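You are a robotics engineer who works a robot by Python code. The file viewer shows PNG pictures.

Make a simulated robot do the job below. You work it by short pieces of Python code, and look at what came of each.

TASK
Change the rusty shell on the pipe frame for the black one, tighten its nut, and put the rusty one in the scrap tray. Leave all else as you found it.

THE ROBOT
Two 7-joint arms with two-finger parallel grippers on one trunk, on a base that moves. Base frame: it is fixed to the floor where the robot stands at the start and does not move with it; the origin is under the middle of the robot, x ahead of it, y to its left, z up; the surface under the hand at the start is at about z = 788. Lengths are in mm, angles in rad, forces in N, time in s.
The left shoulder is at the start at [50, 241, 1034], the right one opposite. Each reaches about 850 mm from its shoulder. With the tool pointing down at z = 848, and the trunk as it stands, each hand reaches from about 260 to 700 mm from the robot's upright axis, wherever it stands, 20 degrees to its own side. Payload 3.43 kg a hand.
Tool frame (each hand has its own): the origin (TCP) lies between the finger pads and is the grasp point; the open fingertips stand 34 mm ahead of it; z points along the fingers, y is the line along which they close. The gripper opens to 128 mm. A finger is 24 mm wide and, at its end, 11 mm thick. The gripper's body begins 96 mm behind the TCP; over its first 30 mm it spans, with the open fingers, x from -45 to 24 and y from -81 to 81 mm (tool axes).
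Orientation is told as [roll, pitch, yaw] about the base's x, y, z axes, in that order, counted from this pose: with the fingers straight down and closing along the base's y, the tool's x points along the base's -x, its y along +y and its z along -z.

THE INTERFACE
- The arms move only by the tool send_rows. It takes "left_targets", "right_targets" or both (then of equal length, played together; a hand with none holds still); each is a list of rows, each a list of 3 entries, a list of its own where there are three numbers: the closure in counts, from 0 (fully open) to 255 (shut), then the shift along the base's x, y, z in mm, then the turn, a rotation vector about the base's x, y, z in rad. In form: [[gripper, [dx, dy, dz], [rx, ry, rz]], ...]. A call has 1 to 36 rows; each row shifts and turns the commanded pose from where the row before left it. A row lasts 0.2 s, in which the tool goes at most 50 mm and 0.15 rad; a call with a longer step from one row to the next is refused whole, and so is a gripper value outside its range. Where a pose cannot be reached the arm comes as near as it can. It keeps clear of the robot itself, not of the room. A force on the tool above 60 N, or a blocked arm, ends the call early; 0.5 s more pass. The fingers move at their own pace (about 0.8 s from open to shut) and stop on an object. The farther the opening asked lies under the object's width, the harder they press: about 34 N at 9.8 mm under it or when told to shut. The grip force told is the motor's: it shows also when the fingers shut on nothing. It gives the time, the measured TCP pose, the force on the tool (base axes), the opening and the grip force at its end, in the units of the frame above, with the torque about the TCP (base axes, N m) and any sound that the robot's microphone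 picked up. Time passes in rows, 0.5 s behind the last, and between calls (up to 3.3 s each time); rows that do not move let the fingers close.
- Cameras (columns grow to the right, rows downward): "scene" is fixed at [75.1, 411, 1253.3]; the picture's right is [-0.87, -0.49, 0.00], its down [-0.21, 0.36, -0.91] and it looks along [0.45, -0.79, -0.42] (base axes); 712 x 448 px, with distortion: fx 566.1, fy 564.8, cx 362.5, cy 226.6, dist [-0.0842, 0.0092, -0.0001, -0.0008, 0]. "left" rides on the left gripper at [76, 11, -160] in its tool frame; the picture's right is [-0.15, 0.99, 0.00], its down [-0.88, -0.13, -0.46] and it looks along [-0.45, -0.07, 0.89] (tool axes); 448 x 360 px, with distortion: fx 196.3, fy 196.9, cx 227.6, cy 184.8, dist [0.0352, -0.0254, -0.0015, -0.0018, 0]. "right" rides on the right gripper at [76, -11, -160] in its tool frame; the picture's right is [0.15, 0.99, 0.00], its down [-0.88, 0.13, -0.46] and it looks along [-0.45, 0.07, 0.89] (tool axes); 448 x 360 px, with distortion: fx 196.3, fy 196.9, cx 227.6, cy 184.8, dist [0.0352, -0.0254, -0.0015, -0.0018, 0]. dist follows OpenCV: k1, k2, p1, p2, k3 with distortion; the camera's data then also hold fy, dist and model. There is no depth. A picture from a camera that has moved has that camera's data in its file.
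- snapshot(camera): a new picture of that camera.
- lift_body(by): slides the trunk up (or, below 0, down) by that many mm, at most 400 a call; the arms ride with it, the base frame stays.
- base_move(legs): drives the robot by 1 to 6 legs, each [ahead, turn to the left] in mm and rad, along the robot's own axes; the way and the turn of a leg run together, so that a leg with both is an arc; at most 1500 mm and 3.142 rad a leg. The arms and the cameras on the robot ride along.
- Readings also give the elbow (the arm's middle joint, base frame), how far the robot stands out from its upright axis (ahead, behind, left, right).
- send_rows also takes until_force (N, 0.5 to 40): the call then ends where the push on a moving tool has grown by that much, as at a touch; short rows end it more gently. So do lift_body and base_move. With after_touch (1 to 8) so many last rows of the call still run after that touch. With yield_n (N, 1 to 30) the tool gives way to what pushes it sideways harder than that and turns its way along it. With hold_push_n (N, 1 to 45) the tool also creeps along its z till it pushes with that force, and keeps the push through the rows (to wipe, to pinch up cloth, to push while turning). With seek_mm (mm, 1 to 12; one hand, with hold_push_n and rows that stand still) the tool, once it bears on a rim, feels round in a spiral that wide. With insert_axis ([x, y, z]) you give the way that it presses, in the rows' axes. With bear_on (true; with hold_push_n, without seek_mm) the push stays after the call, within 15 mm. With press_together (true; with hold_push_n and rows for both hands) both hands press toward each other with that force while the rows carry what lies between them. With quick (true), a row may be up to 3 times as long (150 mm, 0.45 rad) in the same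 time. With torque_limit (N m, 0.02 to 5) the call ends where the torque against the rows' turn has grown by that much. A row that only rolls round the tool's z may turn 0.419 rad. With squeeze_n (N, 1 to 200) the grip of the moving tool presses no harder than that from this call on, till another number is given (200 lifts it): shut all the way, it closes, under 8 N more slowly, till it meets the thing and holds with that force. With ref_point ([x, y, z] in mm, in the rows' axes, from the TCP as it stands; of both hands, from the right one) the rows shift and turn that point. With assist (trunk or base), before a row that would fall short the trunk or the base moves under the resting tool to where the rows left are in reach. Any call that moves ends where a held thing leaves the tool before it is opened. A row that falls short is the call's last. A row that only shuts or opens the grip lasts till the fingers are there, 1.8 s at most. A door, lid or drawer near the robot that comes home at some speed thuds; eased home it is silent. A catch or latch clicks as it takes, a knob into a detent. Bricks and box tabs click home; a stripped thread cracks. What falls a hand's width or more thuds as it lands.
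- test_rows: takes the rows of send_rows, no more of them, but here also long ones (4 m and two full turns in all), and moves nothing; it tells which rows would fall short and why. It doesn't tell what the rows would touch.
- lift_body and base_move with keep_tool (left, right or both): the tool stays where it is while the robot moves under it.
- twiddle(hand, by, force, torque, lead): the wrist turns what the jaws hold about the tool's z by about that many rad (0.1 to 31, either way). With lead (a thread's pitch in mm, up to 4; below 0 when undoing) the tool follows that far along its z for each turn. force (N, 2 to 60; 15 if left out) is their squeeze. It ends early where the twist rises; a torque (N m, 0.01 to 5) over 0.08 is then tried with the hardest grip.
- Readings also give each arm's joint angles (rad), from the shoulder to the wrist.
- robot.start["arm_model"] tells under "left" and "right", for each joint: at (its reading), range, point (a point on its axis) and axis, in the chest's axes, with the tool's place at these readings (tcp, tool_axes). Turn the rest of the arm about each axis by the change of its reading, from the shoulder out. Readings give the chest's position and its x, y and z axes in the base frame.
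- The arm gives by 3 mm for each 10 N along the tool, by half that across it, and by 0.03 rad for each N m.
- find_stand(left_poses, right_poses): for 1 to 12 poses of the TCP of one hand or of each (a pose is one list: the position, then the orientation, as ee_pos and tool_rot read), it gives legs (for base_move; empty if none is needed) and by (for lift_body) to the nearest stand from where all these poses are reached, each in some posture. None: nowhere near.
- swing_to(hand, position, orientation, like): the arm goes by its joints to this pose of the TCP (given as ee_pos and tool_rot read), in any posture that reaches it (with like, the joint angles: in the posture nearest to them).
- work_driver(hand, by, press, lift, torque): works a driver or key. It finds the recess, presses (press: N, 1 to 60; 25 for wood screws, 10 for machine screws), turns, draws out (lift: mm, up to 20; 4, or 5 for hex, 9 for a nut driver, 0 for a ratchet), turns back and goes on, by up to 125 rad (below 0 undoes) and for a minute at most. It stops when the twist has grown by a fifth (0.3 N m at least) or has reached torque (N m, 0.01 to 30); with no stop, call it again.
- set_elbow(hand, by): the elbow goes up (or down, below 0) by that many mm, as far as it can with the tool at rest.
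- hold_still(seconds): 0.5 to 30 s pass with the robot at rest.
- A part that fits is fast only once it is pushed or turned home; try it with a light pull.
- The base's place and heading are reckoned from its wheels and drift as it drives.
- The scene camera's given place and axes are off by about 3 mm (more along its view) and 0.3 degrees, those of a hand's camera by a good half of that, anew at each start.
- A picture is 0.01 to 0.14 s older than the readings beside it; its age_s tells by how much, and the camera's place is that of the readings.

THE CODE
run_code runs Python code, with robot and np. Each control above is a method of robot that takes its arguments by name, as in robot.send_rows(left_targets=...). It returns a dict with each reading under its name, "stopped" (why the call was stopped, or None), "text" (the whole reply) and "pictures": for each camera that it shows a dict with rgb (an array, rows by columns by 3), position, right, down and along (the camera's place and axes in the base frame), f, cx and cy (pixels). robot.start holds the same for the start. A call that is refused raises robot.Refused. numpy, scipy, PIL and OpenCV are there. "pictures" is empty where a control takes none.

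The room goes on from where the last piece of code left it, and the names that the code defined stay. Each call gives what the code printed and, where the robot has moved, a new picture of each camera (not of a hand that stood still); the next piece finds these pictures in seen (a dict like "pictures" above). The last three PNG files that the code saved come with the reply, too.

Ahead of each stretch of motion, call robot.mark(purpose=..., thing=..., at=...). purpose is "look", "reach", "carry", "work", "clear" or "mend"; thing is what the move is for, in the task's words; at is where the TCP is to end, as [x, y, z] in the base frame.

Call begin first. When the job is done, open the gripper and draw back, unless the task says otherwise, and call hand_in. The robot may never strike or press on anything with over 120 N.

Request:
begin()

```text
The code runs in /workdir/runs/start0.
t: 0.0
left_ee_pos: [439.7, -1.9, 952.5]
left_tool_rot: [0.001, -0.001, 0.001]
left_force: [0.8, 0.4, 0.4]
left_wrist_torque: [0.01, -0.02, 0.02]
left_gripper_width: 127.8
left_gripper_force: 0.1
left_joint angles: [1.826, 0.173, -1.41, 1.44, -1.342, 1.801, -1.827]
left_elbow: [348.4, 277.0, 1118.0]
right_ee_pos: [341.9, -376.8, 987.2]
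right_tool_rot: [0.0, 0.0, 0.0]
right_force: [0.1, 0.1, -0.2]
right_wrist_torque: [0.01, -0.03, 0.03]
right_gripper_width: 127.9
right_gripper_force: 0.0
right_joint angles: [-0.059, 2.046, 0.41, 1.962, -1.002, 1.674, -2.606]
right_elbow: [76.4, -512.1, 1180.0]
trunk travel left (down, up): [-205.0, 196.0]
robot x, y, heading: [-0.6, 5.0, -0.004]
stands out: [485.0, 280.0, 336.0, 586.0]
chest position: [-0.0, -0.2, 1032.8]
chest axes: [[1.0, 0.0, 0.0], [0.0, 1.0, 0.0], [0.0, 0.0, 1.0]]
at 0 s; pictures: scene, right, left
```

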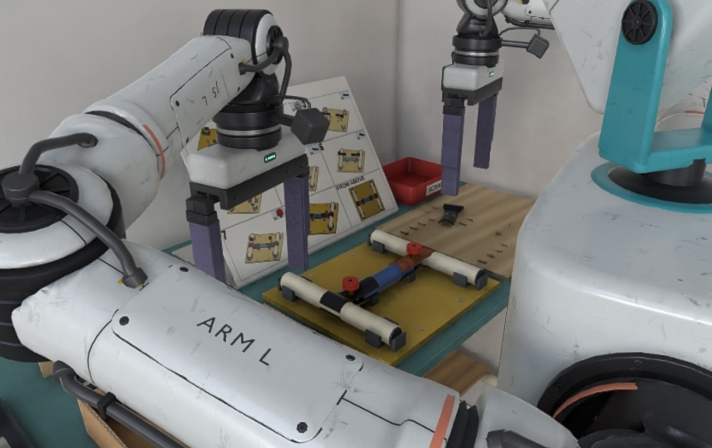

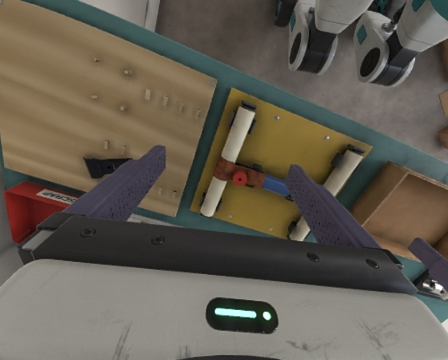

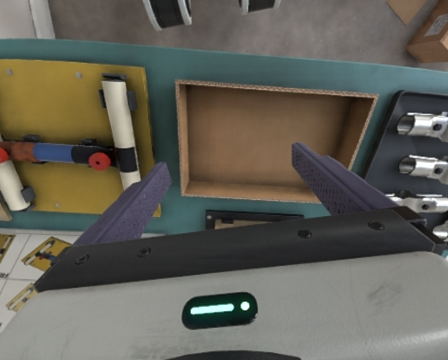

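```python
from PIL import Image
import cv2, os
print(os.getcwd())
print(robot.start.keys())
P=robot.start['pictures']
for k,v in P.items():
    print(k,{a:(b if a!='rgb' else b.shape) for a,b in v.items()})
def save(p,name,box=None,s=3):
    im=Image.fromarray(p['rgb'] if isinstance(p,dict) else p)
    if box: im=im.crop(box)
    im=im.resize((int(im.width*s),int(im.height*s)),Image.BICUBIC)
    im.save(name)
save(P['scene'],'a.png',(170,60,410,290),5)
save(P['scene'],'b.png',(250,150,550,380),4)
save(P['right'],'c.png',(0,0,448,280),3)
print(robot.start['arm_model'])
```

```text
/workdir/runs/start0
dict_keys(['stopped', 'text', 't', 'left_ee_pos', 'left_tool_rot', 'left_force', 'left_wrist_torque', 'left_gripper_width', 'left_gripper_force', 'left_joint angles', 'left_elbow', 'right_ee_pos', 'right_tool_rot', 'right_force', 'right_wrist_torque', 'right_gripper_width', 'right_gripper_force', 'right_joint angles', 'right_elbow', 'trunk travel left (down, up)', 'robot x, y, heading', 'stands out', 'chest position', 'chest axes', 'pictures', 'arm_model'])
scene {'position': array([  75.1,  411. , 1253.3]), 'right': array([-0.8693, -0.4943,  0.    ]), 'down': array([-0.2072,  0.3644, -0.9079]), 'along': array([ 0.4487, -0.7893, -0.4192]), 'f': 566.1, 'cx': 362.5, 'cy': 226.6, 'fy': 564.8, 'dist': array([-0.0842,  0.0092, -0.0001, -0.0008,  0.    ]), 'model': 'radial', 'age_s': 0.098, 'rgb': (448, 712, 3)}
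right {'position': array([ 266.2, -387.3, 1146.9]), 'right': array([-1.466e-01,  9.892e-01,  5.000e-04]), 'down': array([0.88  , 0.1302, 0.4567]), 'along': array([ 0.4518,  0.0674, -0.8896]), 'f': 196.3, 'cx': 227.6, 'cy': 184.8, 'fy': 196.9, 'dist': array([ 0.0352, -0.0254, -0.0015, -0.0018,  0.    ]), 'model': 'radial', 'age_s': 0.03, 'rgb': (360, 448, 3)}
left {'position': array([ 364.2,    8.9, 1111.3]), 'right': array([1.466e-01, 9.892e-01, 7.000e-04]), 'down': array([ 0.8803, -0.1307,  0.4562]), 'along': array([ 0.4513, -0.0663, -0.8899]), 'f': 196.3, 'cx': 227.6, 'cy': 184.8, 'fy': 196.9, 'dist': array([ 0.0352, -0.0254, -0.0015, -0.0018,  0.    ]), 'model': 'radial', 'age_s': 0.041, 'rgb': (360, 448, 3)}
{'left': {'at': [1.82631, 0.17296, -1.40953, 1.44059, -1.34163, 1.80188, -1.82649], 'range': [[-1.15192, 2.96706], [-0.40143, 2.56563], [-2.56563, 2.56563], [0.03491, 2.51327], [-2.86234, 2.86234], [-2.00713, 2.00713], [-3.00197, 3.00197]], 'point': [[50.0, 176.8, 0.0], [50.0, 241.2, 0.0], [138.6, 257.1, 23.2], [347.9, 275.0, 81.1], [390.2, 190.6, 107.5], [440.4, -1.6, 154.2], [440.4, -1.6, 99.2]], 'axis': [[0.0, -1.0, 0.0], [-0.2527, 0.0, 0.9675], [-0.9531, -0.172, -0.249], [0.2762, -0.1582, -0.948], [-0.2464, 0.9417, -0.2289], [0.9674, 0.2531, 0.0], [0.0, -0.0001, 1.0]], 'slides': [False, False, False, False, False, False, False], 'tcp': [440.4, -1.5, -81.8], 'tool_axes': [[-1.0, -0.0001, 0.0], [-0.0001, 1.0, 0.0001], [0.0, 0.0001, -1.0]]}, 'right': {'at': [-0.05899, 2.0457, 0.4098, 1.96123, -1.00164, 1.67429, -2.6063], 'range': [[-1.15192, 2.96706], [-0.40143, 2.56563], [-2.56563, 2.56563], [0.03491, 2.51327], [-2.86234, 2.86234], [-2.00713, 2.00713], [-3.00197, 3.00197]], 'point': [[50.0, -176.7, 0.0], [50.0, -241.1, 0.0], [52.5, -323.9, 42.4], [77.1, -513.2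, 147.5], [166.9, -479.6, 168.1], [341.4, -376.2, 189.2], [341.4, -376.2, 134.2]], 'axis': [[0.0, -1.0, 0.0], [-0.9983, 0.0, 0.0589], [0.0269, -0.8893, 0.4564], [-0.3497, 0.4194, 0.8378], [0.8558, 0.5069, 0.1035], [-0.5096, 0.8604, -0.0001], [0.0002, 0.0001, -1.0]], 'slides': [False, False, False, False, False, False, False], 'tcp': [341.5, -376.2, -46.8], 'tool_axes': [[-1.0, 0.0006, -0.0002], [0.0006, 1.0, 0.0001], [0.0002, 0.0001, -1.0]]}}
at 0 s; pictures: a.png, b.png, c.png
```

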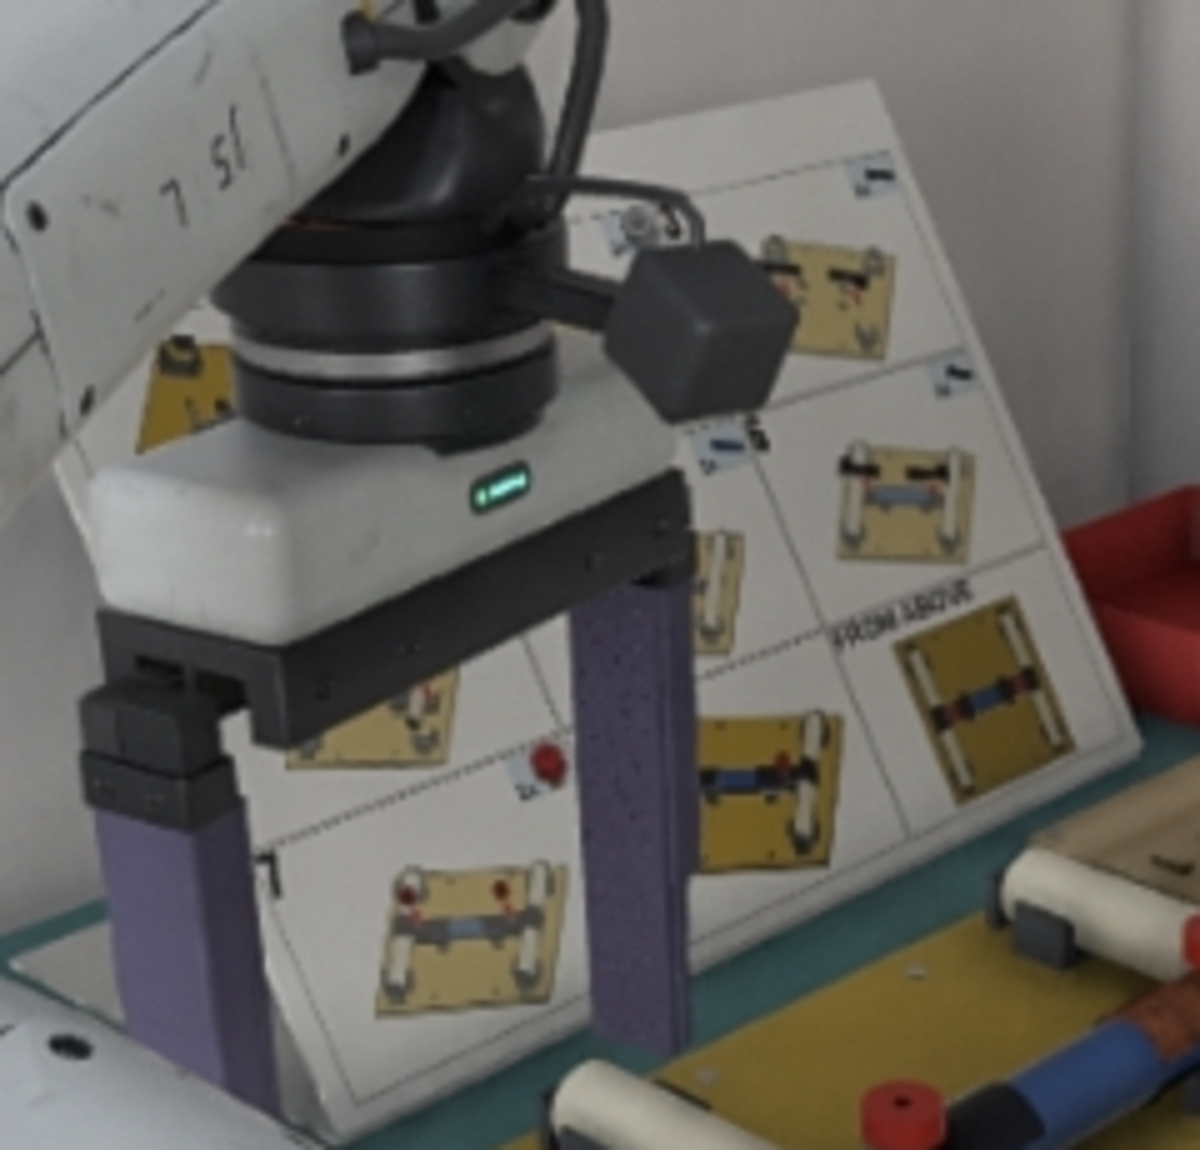

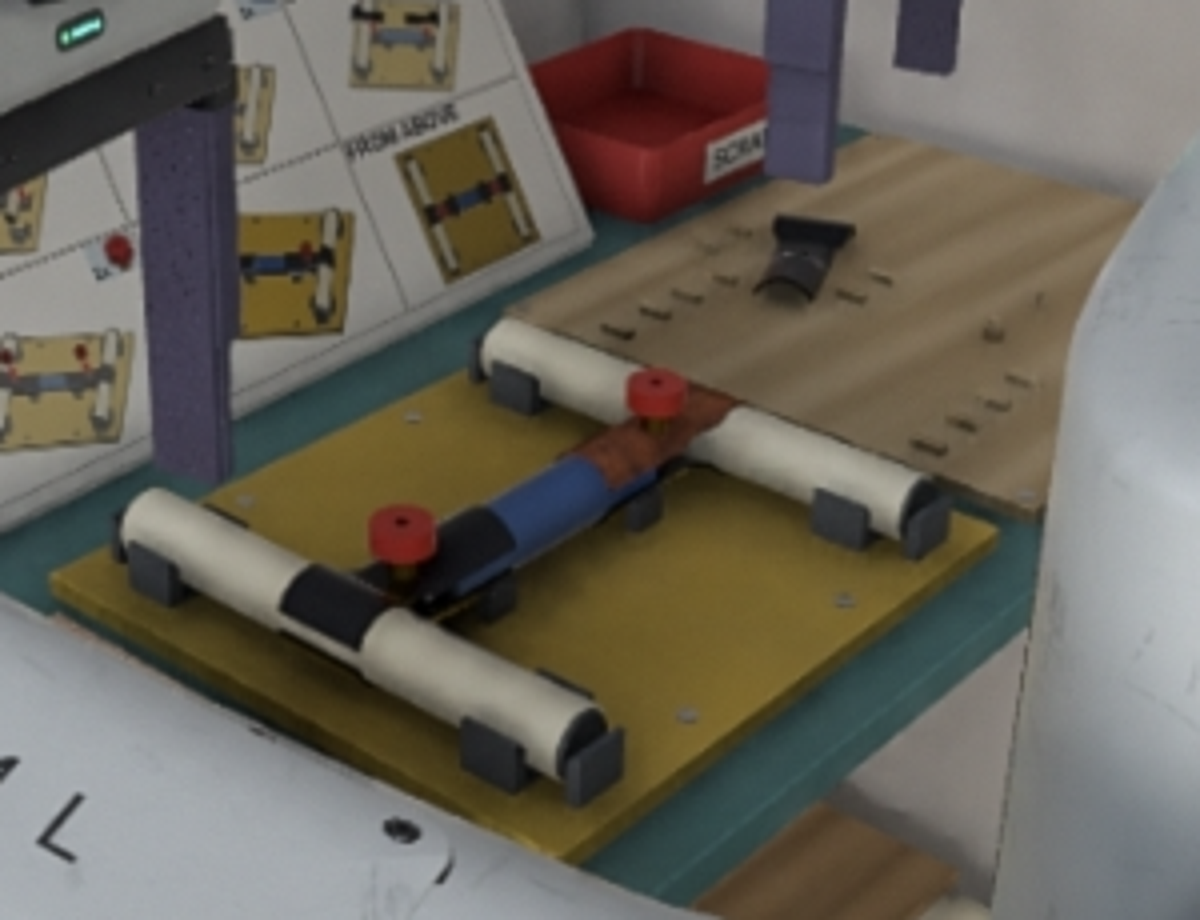

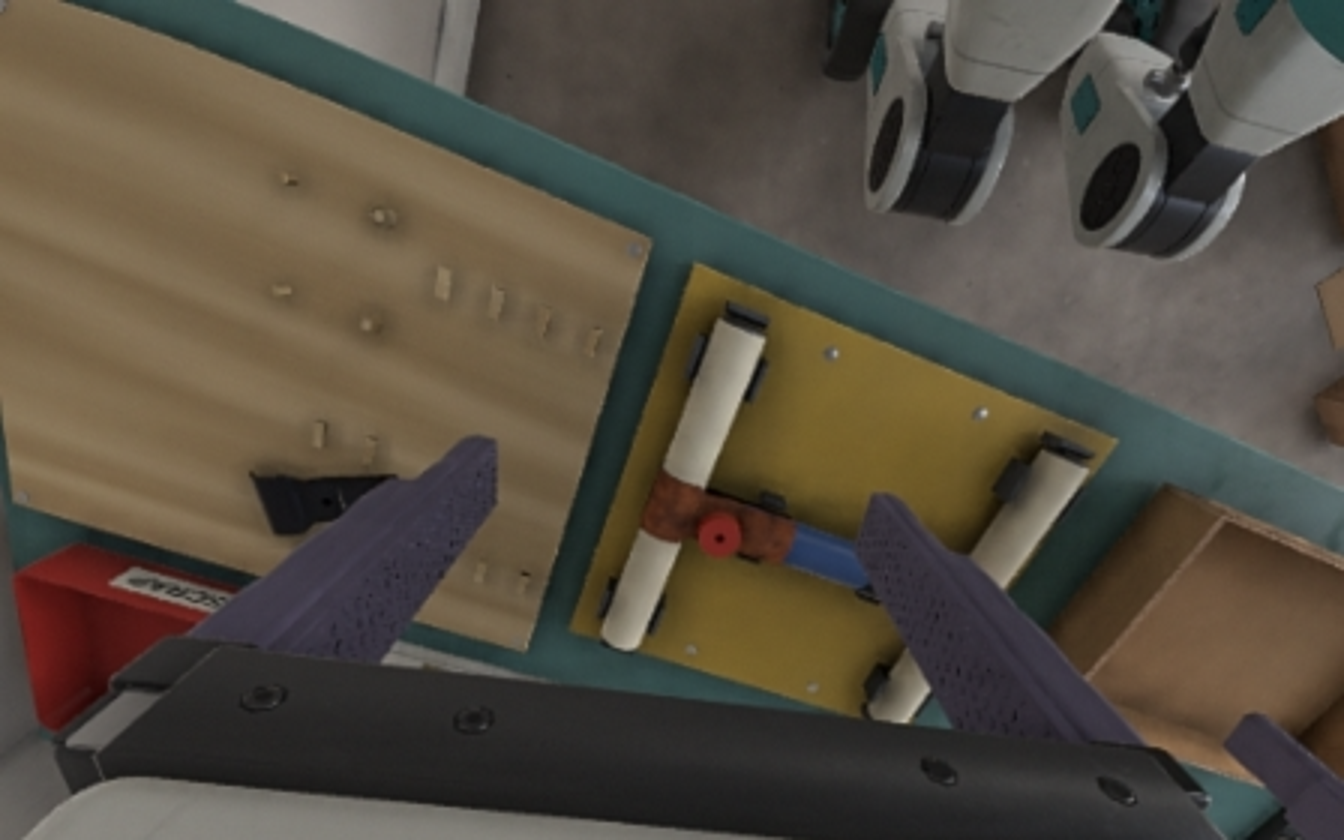

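```python
def K(p): return np.array([[p['f'],0,p['cx']],[0,p.get('fy',p['f']),p['cy']],[0,0,1.]])
def Rm(p):
    R=np.array([p['right'],p['down'],p['along']],float)
    u,s,vt=np.linalg.svd(R); return u@vt
def ray(p,uv):
    n=cv2.undistortPointsIter(np.array([[uv]],float),K(p),np.array(p['dist'],float),None,None,(3,100,1e-9))[0,0]
    d=Rm(p).T@np.array([n[0],n[1],1]); return np.array(p['position'],float),d/np.linalg.norm(d)
def onz(p,uv,z):
    o,d=ray(p,uv); return o+d*(z-o[2])/d[2]
def proj(p,X):
    X=np.atleast_2d(np.array(X,float)); c=(X-p['position'])@Rm(p).T
    x=c[:,0]/c[:,2]; y=c[:,1]/c[:,2]; k1,k2,p1,p2,k3=p['dist']; r2=x*x+y*y
    rad=1+k1*r2+k2*r2**2
    xd=x*rad+2*p1*x*y+p2*(r2+2*x*x); yd=y*rad+p1*(r2+2*y*y)+2*p2*x*y
    out=np.stack([p['f']*xd+p['cx'],p['fy']*yd+p['cy']],1)
    out[(c[:,2]<=0)|(r2>3.2)]=-1000
    return out
def tri(obs):
    A=np.zeros((3,3));b=np.zeros(3);rs=[]
    for p,uv in obs:
        o,d=ray(p,uv);M=np.eye(3)-np.outer(d,d);A+=M;b+=M@o;rs.append((o,M))
    X=np.linalg.solve(A,b); return X.round(1),[round(float(np.linalg.norm(M@(X-o))),1) for o,M in rs]
def snap(cam,n=8):
    ps=[robot.snapshot(camera=cam)['pictures'][cam] for i in range(n)]
    p=dict(ps[-1]); p['rgb']=np.mean([q['rgb'].astype(float) for q in ps],0).round().astype(np.uint8); return p
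def ortho(p,z,x0,x1,y0,y1,s=3,name=None,grid=20,gam=1.0):
    # up=+x, left=+y
    xs=x1-np.arange(int((x1-x0)*s))/s; ys=y1-np.arange(int((y1-y0)*s))/s
    X,Y=np.meshgrid(xs,ys,indexing='ij')
    uv=proj(p,np.stack([X.ravel(),Y.ravel(),np.full(X.size,z)],1)).astype(np.float32)
    im=cv2.remap(p['rgb'],uv[:,0].reshape(X.shape),uv[:,1].reshape(X.shape),cv2.INTER_CUBIC)
    im=(255*(im/255.)**gam).astype(np.uint8)
    if grid:
        o=im.copy()
        for x in np.arange(np.ceil(x0/grid)*grid,x1,grid):
            r=int(round((x1-x)*s)); cv2.line(o,(0,r),(im.shape[1],r),(0,255,255),1)
        for y in np.arange(np.ceil(y0/grid)*grid,y1,grid):
            c=int(round((y1-y)*s)); cv2.line(o,(c,0),(c,im.shape[0]),(0,255,255),1)
        im=cv2.addWeighted(im,0.8,o,0.2,0)
        for x in np.arange(np.ceil(x0/grid)*grid,x1,grid):
            cv2.putText(im,str(int(x)),(2,int(round((x1-x)*s))-2),0,0.4,(255,255,255),1)
        for y in np.arange(np.ceil(y0/grid)*grid,y1,grid):
            cv2.putText(im,str(int(y)),(int(round((y1-y)*s))+2,12),0,0.4,(255,255,255),1)
    if name: Image.fromarray(im).save(name)
    return im
def zoom(p,name,box,s=8,gam=1.0,step=10,pts=None):
    x0,y0,x1,y1=box
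    im=p['rgb'][y0:y1,x0:x1]; im=(255*(im/255.)**gam).astype(np.uint8)
    im=cv2.resize(im,None,fx=s,fy=s,interpolation=cv2.INTER_CUBIC)
    for u in range(-(-x0//step)*step,x1,step):
        c=int((u-x0+.5)*s); cv2.line(im,(c,0),(c,8),(255,255,0),1); cv2.putText(im,str(u),(c-12,20),0,0.4,(255,255,0),1)
    for v in range(-(-y0//step)*step,y1,step):
        r=int((v-y0+.5)*s); cv2.line(im,(0,r),(8,r),(255,255,0),1); cv2.putText(im,str(v),(10,r+4),0,0.4,(255,255,0),1)
    if pts is not None:
        for u,v in pts: cv2.circle(im,(int((u-x0+.5)*s),int((v-y0+.5)*s)),1,(0,255,0),-1)
    if name: Image.fromarray(im).save(name)
    return im
r=robot.snapshot(camera='scene'); print(r['text'])
S0=snap('scene');R0=snap('right');L0=snap('left')
zoom(S0,'a.png',(380,190,490,290),10,0.7)
zoom(R0,'b.png',(195,140,295,210),12,0.7)
zoom(L0,'c.png',(0,110,160,200),8,0.7)
```

```text
taken
at 0 s; pictures: a.png, b.png, c.png
```

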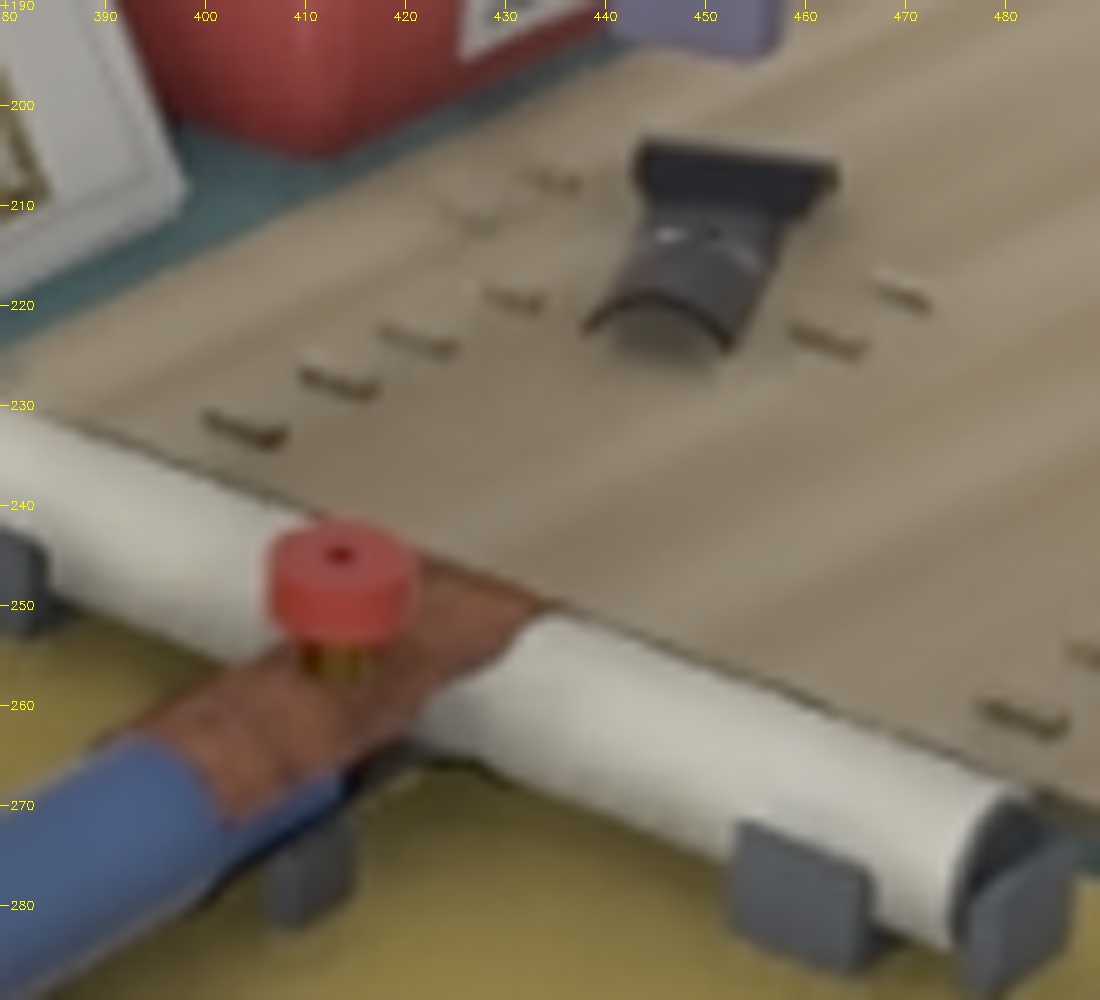

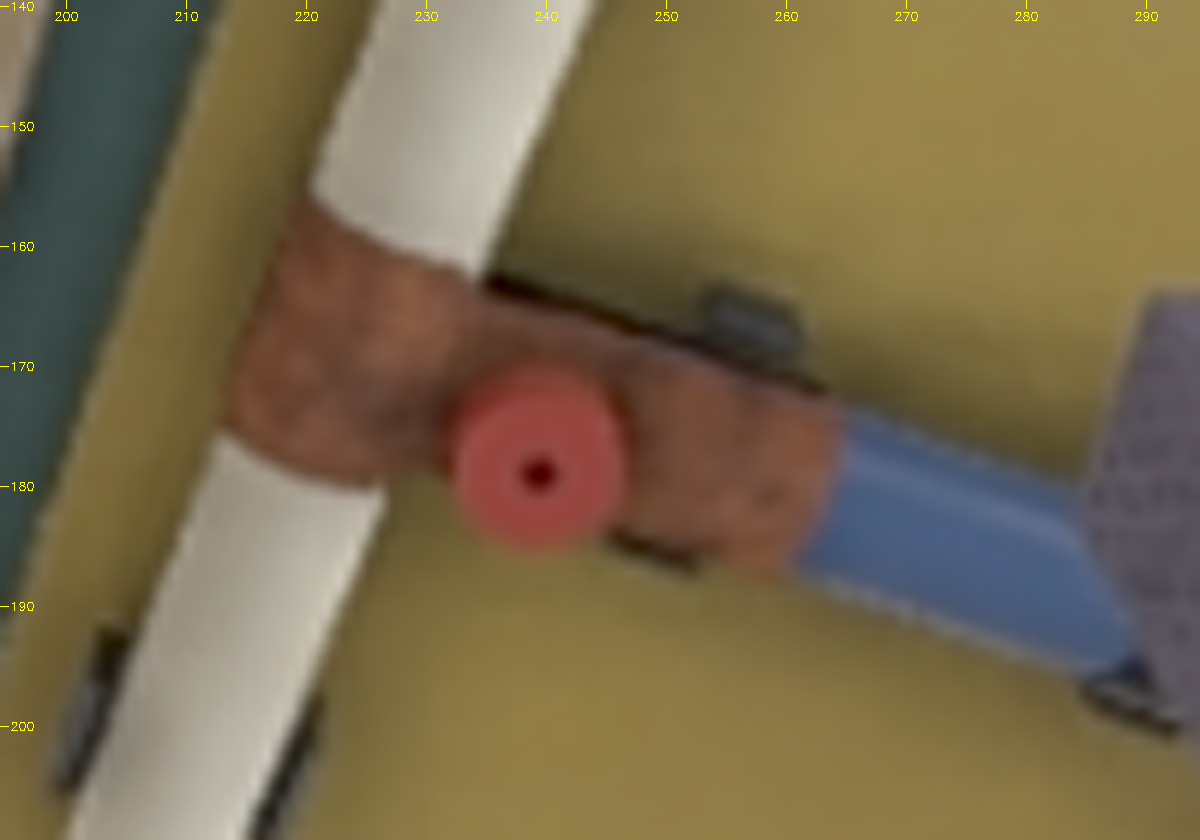

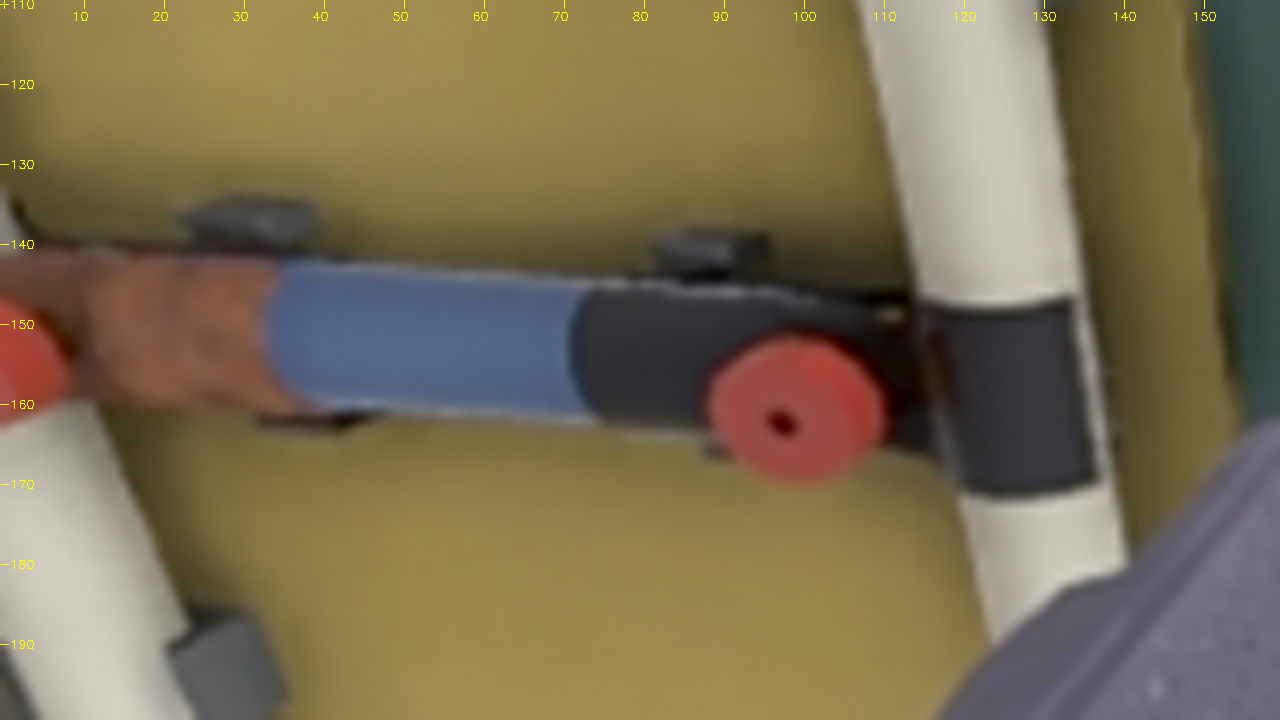

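```python
print('nut R',tri([(S0,(413.6,245)),(R0,(239.4,179))]))
print('nut L',tri([(S0,(350.0,280.2)),(L0,(97.2,162.4))]))
# plate screws
print('screw near R',tri([(S0,(460.7,299.6)),(R0,(276.8,117.5))]))
print('screw near L',tri([(S0,(421.4,328.3)),(R0,(326.7,137.5))]))
print('screw far R',tri([(S0,(352.8,253.7)),(R0,(230,216.3))]))
print('board screw',tri([(S0,(506.2,273.7)),(R0,(211,82.7))]))
print('peg',tri([(S0,(498,230.3)),(R0,(125.7,72))]))
ortho(R0,790,150,620,-800,-150,2,'a.png',50,0.7)
ortho(S0,790,150,700,-800,-50,1.6,'b.png',50,0.7)
zoom(R0,'c.png',(60,40,200,200),7,0.6)
```

```text
nut R (array([ 408.7, -345.3,  840.1]), [0.8, 0.8])
nut L (array([ 436.6, -188.5,  845.8]), [0.2, 0.2])
screw near R (array([ 305.7, -296.2,  794.7]), [0.3, 0.3])
screw near L (array([ 326.5, -198.8,  794.2]), [0.7, 0.7])
screw far R (array([ 522.5, -343.8,  795. ]), [1.4, 1.4])
board screw (array([ 270. , -413.2,  791.9]), [0.1, 0.1])
peg (array([ 297.1, -524.7,  819.9]), [23.4, 23.4])
at 0 s; pictures: a.png, b.png, c.png
```

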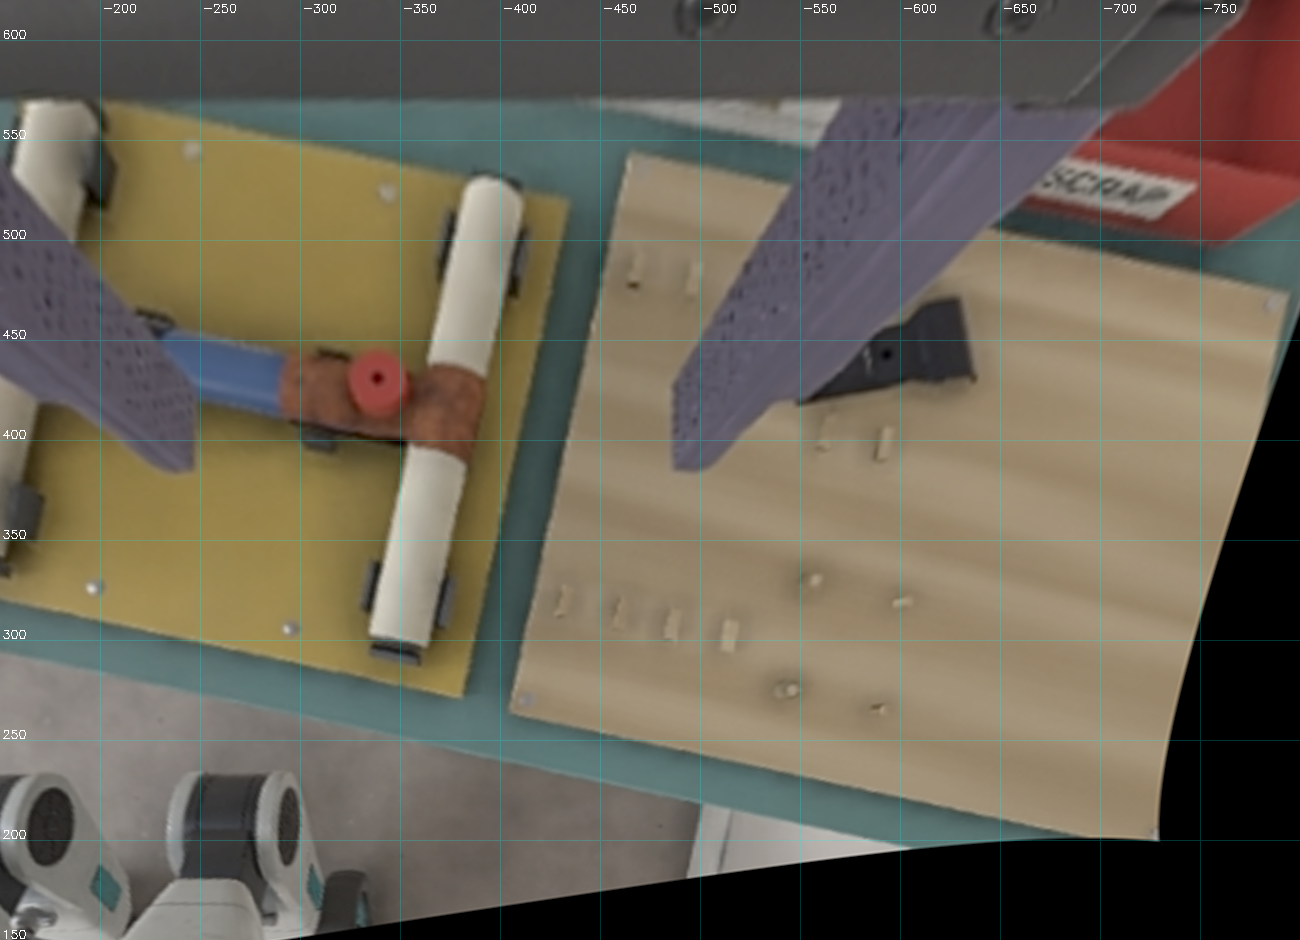

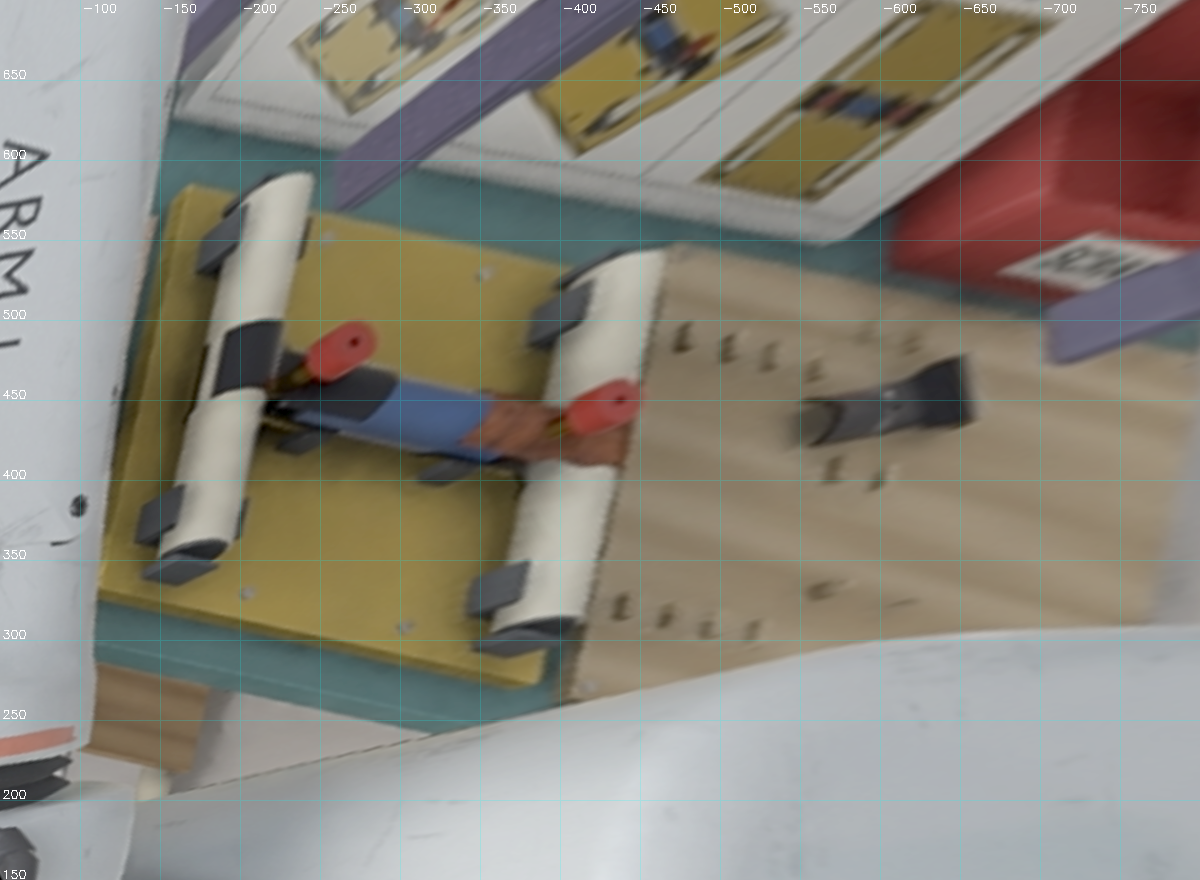

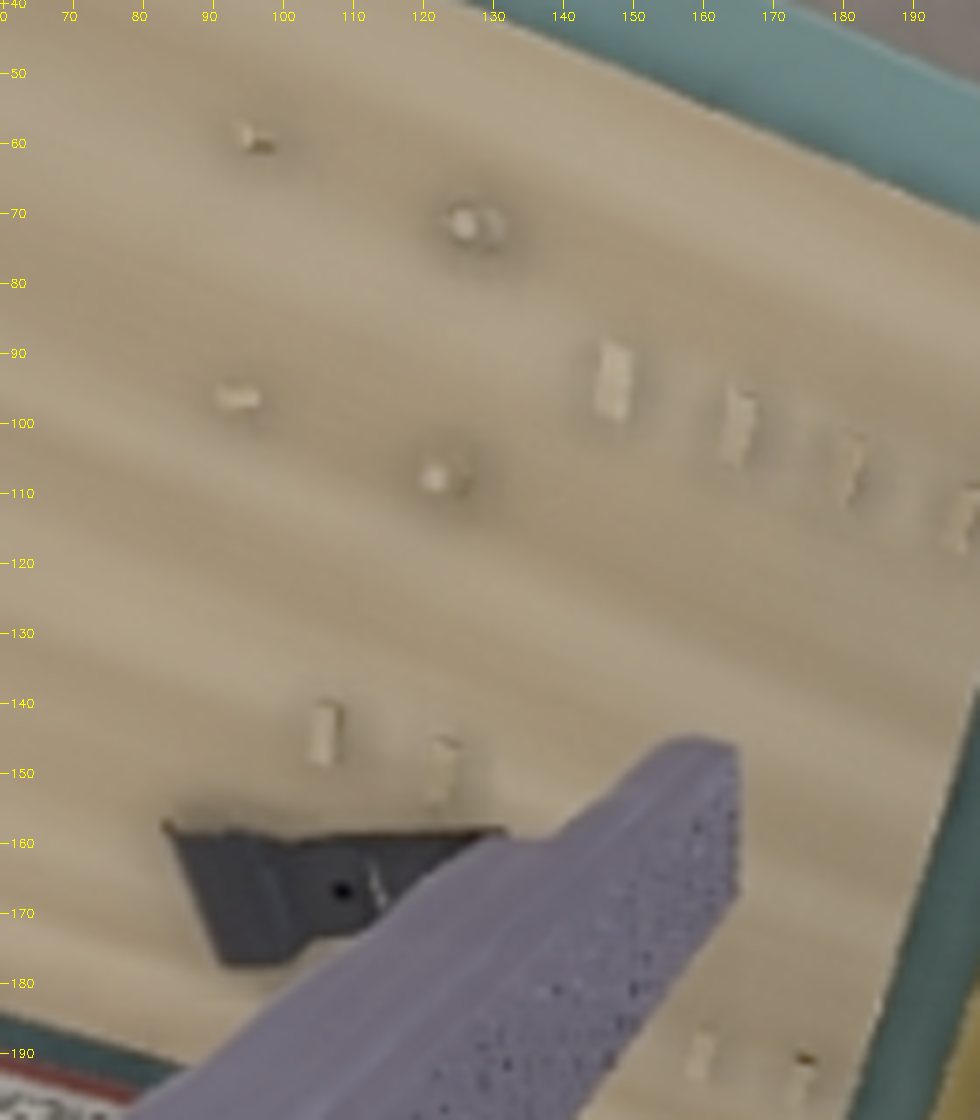

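```python
print('baseboard',onz(R0,(159,2),0),onz(R0,(155,31),0))
print('black hole',tri([(S0,(450.7,212.8)),(R0,(108.3,166.7))]))
print('black near tail corner',tri([(S0,(452.7,224.3)),(R0,(131.7,158.3))]))
print('black near hook corner',tri([(S0,(463,207.5)),(R0,(82.8,157))]))
for uv in [(411,205),(398,201)]: print('tray base',onz(S0,uv,788))
zoom(S0,'a.png',(370,145,470,235),10,0.7)
zoom(R0,'b.png',(0,160,100,260),10,0.7)
zoom(S0,'c.png',(310,260,400,330),12,0.55)
def rows_to(p0,p1,rv,g0,g1,n,smooth=True):
    t=np.linspace(0,1,n+1); s=(3*t**2-2*t**3) if smooth else t
    d=np.array(p1,float)-np.array(p0,float); rv=np.array(rv,float)
    return [[int(round(g0+(g1-g0)*t[i+1])),(d*(s[i+1]-s[i])).tolist(),(rv*(s[i+1]-s[i])).tolist()] for i in range(n)]
p0=np.array(robot.start['right_ee_pos'])
T=[[0,(np.array([408.7,-345.3,866])-p0).tolist(),[0,0,-1.78]],[0,[0,0,60],[0,0,0]],[0,[30,-240,0],[0,0,0]],[0,[120,-110,0],[0,0,0]]]
print(robot.test_rows(right_targets=T)['text'])
print(robot.find_stand(left_poses=[[408.7,-345.3,866,0,0,-0.8]],right_poses=[[408.7,-345.3,850,0,0,-1.78],[437,-585,828,0,0,-1.3],[560,-690,880,0,0,-1.3]])['text'])
print(robot.find_stand(right_poses=[[408.7,-345.3,850,0,0,-1.78],[437,-585,828,0,0,-1.3],[560,-690,880,0,0,-1.3]])['text'])
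```

```text
baseboard [   1.12499434 -730.07450178    0.        ] [ 108.26670602 -749.23497599    0.        ]
black hole (array([ 437.6, -587.4,  800.5]), [0.2, 0.2])
black near tail corner (array([ 416.3, -545.2,  796.4]), [0.5, 0.5])
black near hook corner (array([ 427.1, -632.4,  797.6]), [0.9, 0.9])
tray base [ 537.58661501 -612.45245153  788.        ]
tray base [ 571.86608006 -619.02380478  788.        ]
right hand would fall short: row 4 (row 4: joint 1 at its end (1 is at the shoulder); short by 83.0 mm and 0.0 rad; no clear posture reaches the last pose from here; it does with the base 200.0 mm ahead and 0.0 to the left; with assist the robot looks for a place from which the rows are in reach)
legs: [[0.0, -1.25], [237.2, 0.0], [0.0, 1.25]]
by: 0.0
legs: [[0.0, -1.25], [237.2, 0.0], [0.0, 1.25]]
by: 0.0
at 0 s; pictures: scene, a.png, b.png, c.png
```

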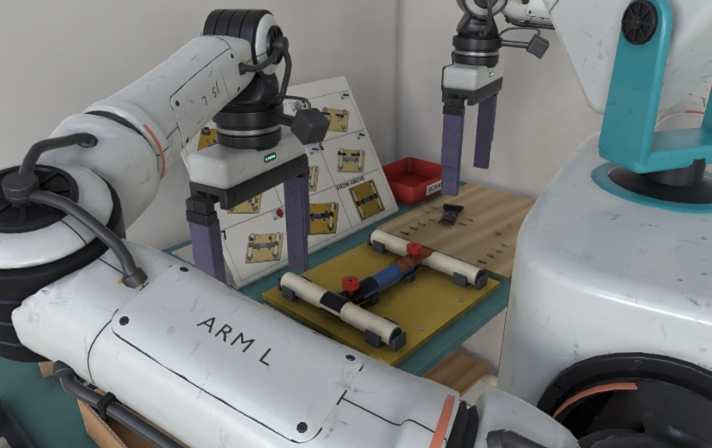

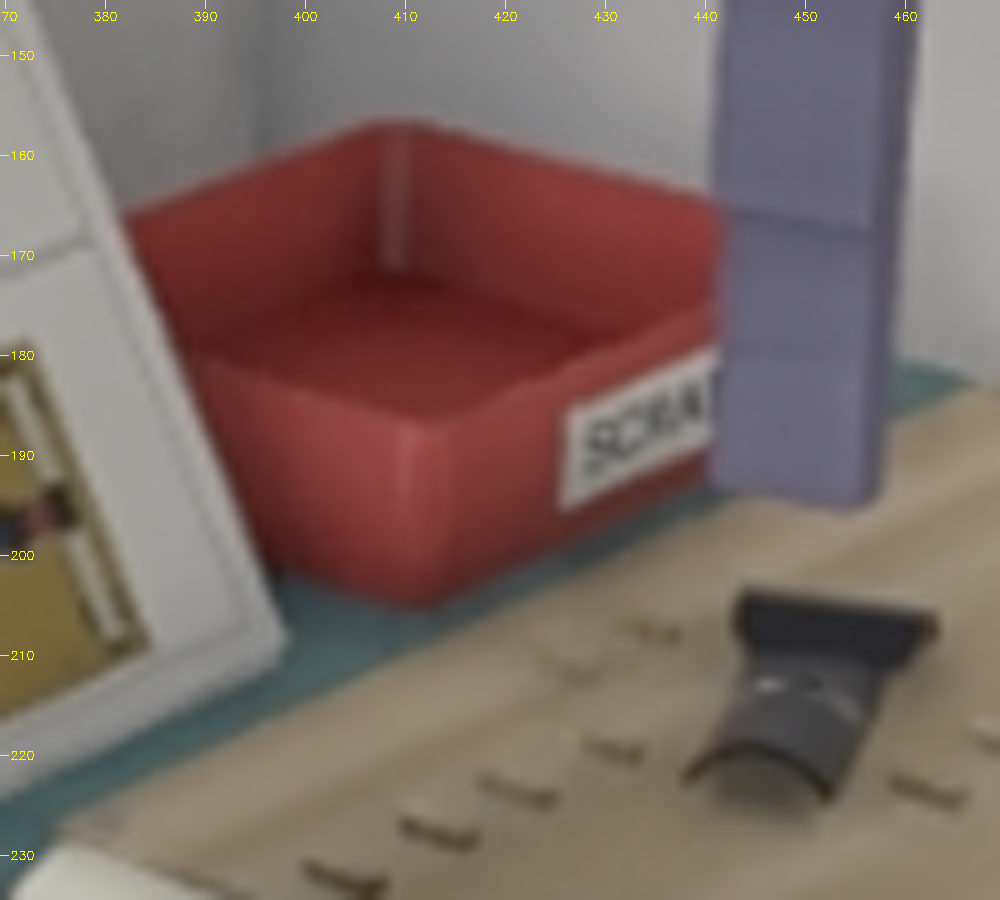

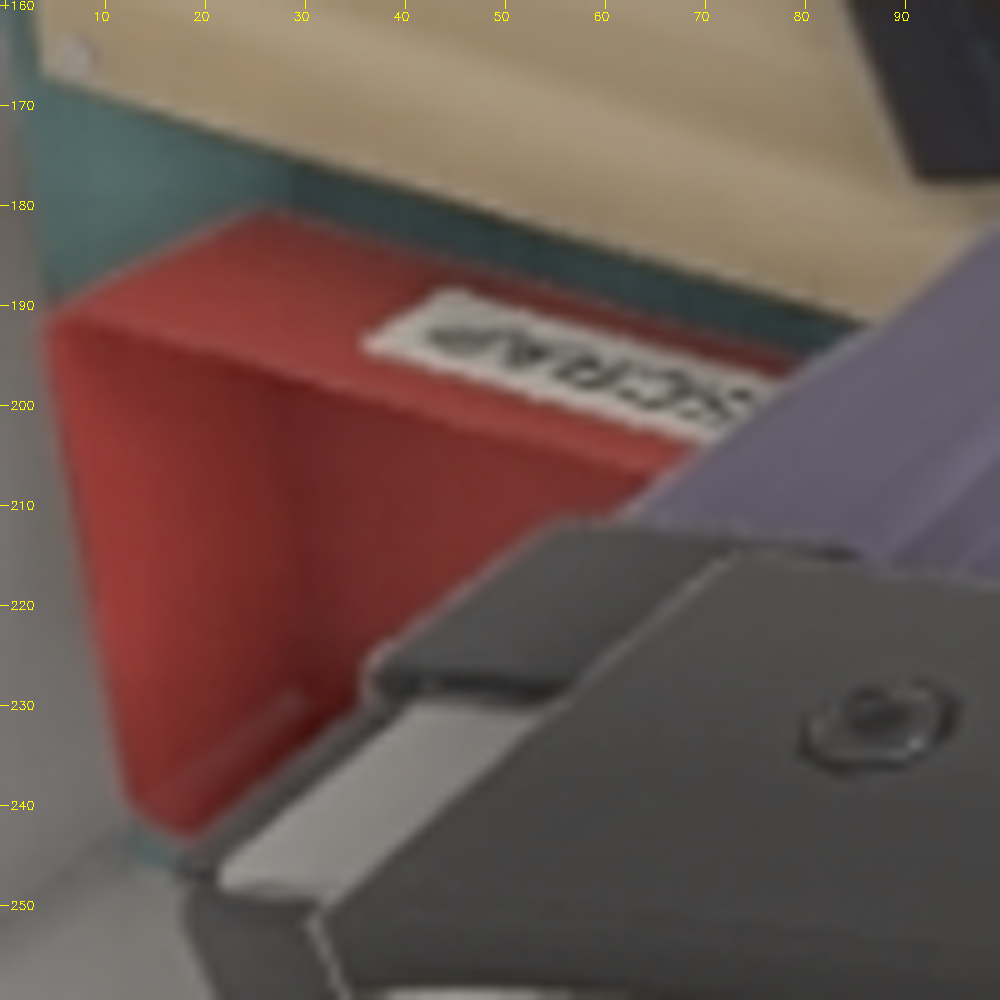

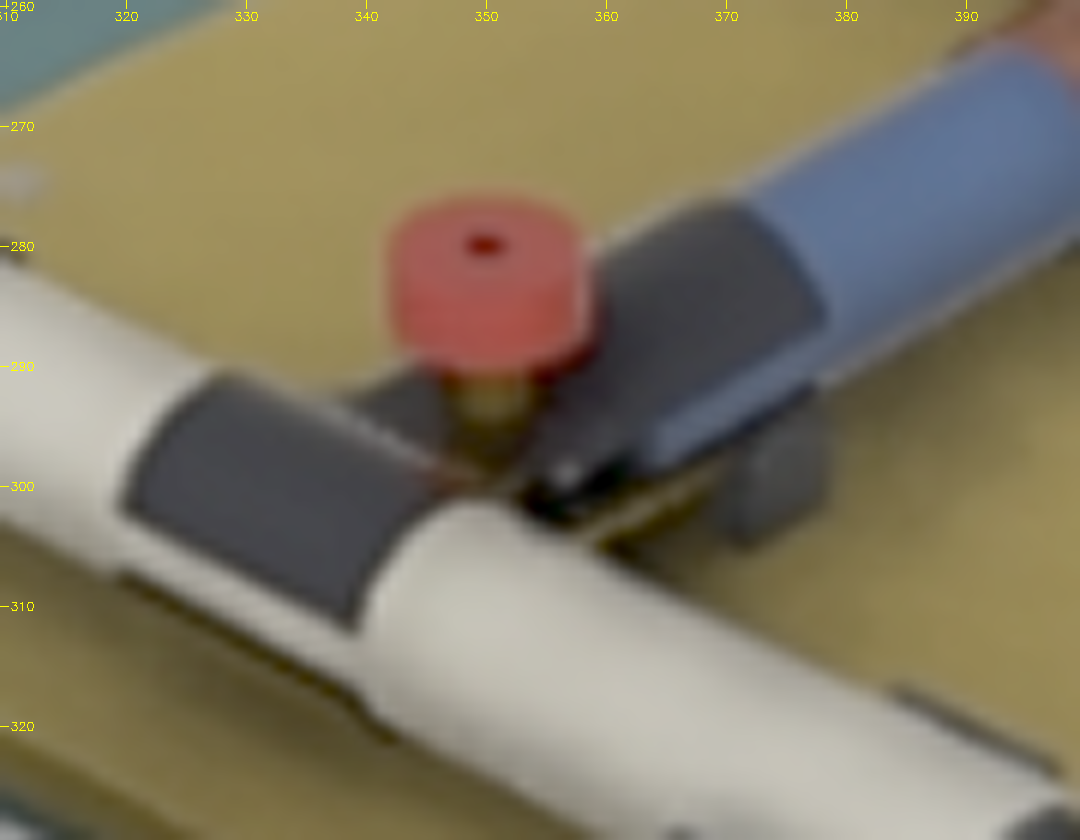

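```python
from scipy.spatial.transform import Rotation as Rot
S0=snap('scene',16)
zoom(S0,'a.png',(275,75,385,200),9,0.9)
zoom(S0,'b.png',(215,180,315,275),10,0.9)
zoom(L0,'c.png',(0,220,90,340),8,0.9)
def Rz(a): return Rot.from_rotvec([0,0,a])
for tilt in [0.3,0.4,0.5]:
  for yaw in [-1.78]:
    d=np.array([505,-439,0.]);d/=np.linalg.norm(d)
    ax=np.cross([0,0,-1.],d)
    Rt=Rot.from_rotvec(ax*tilt)
    zt=Rt.apply([0,0,-1.])
    tcp=np.array([562,-688,812])-34*zt
    T=[[0,(np.array([408.7,-345.3,866])-p0).tolist(),[0,0,-1.78]],[0,[0,0,60],[0,0,0]],[0,(tcp+[0,0,60]-[408.7,-345.3,926]).tolist(),(ax*tilt).tolist()],[0,[0,0,-60],[0,0,0]]]
    print(tilt,tcp,robot.test_rows(right_targets=T)['text'])
```

```text
0.3 [ 554.41699016 -681.40803699  844.48144063] every row is in reach
0.4 [ 552.00757628 -679.31351681  843.3160738 ] every row is in reach
0.5 [ 549.6980034  -677.30578909  841.8378071 ] every row is in reach
at 0 s; pictures: scene, a.png, b.png, c.png
```

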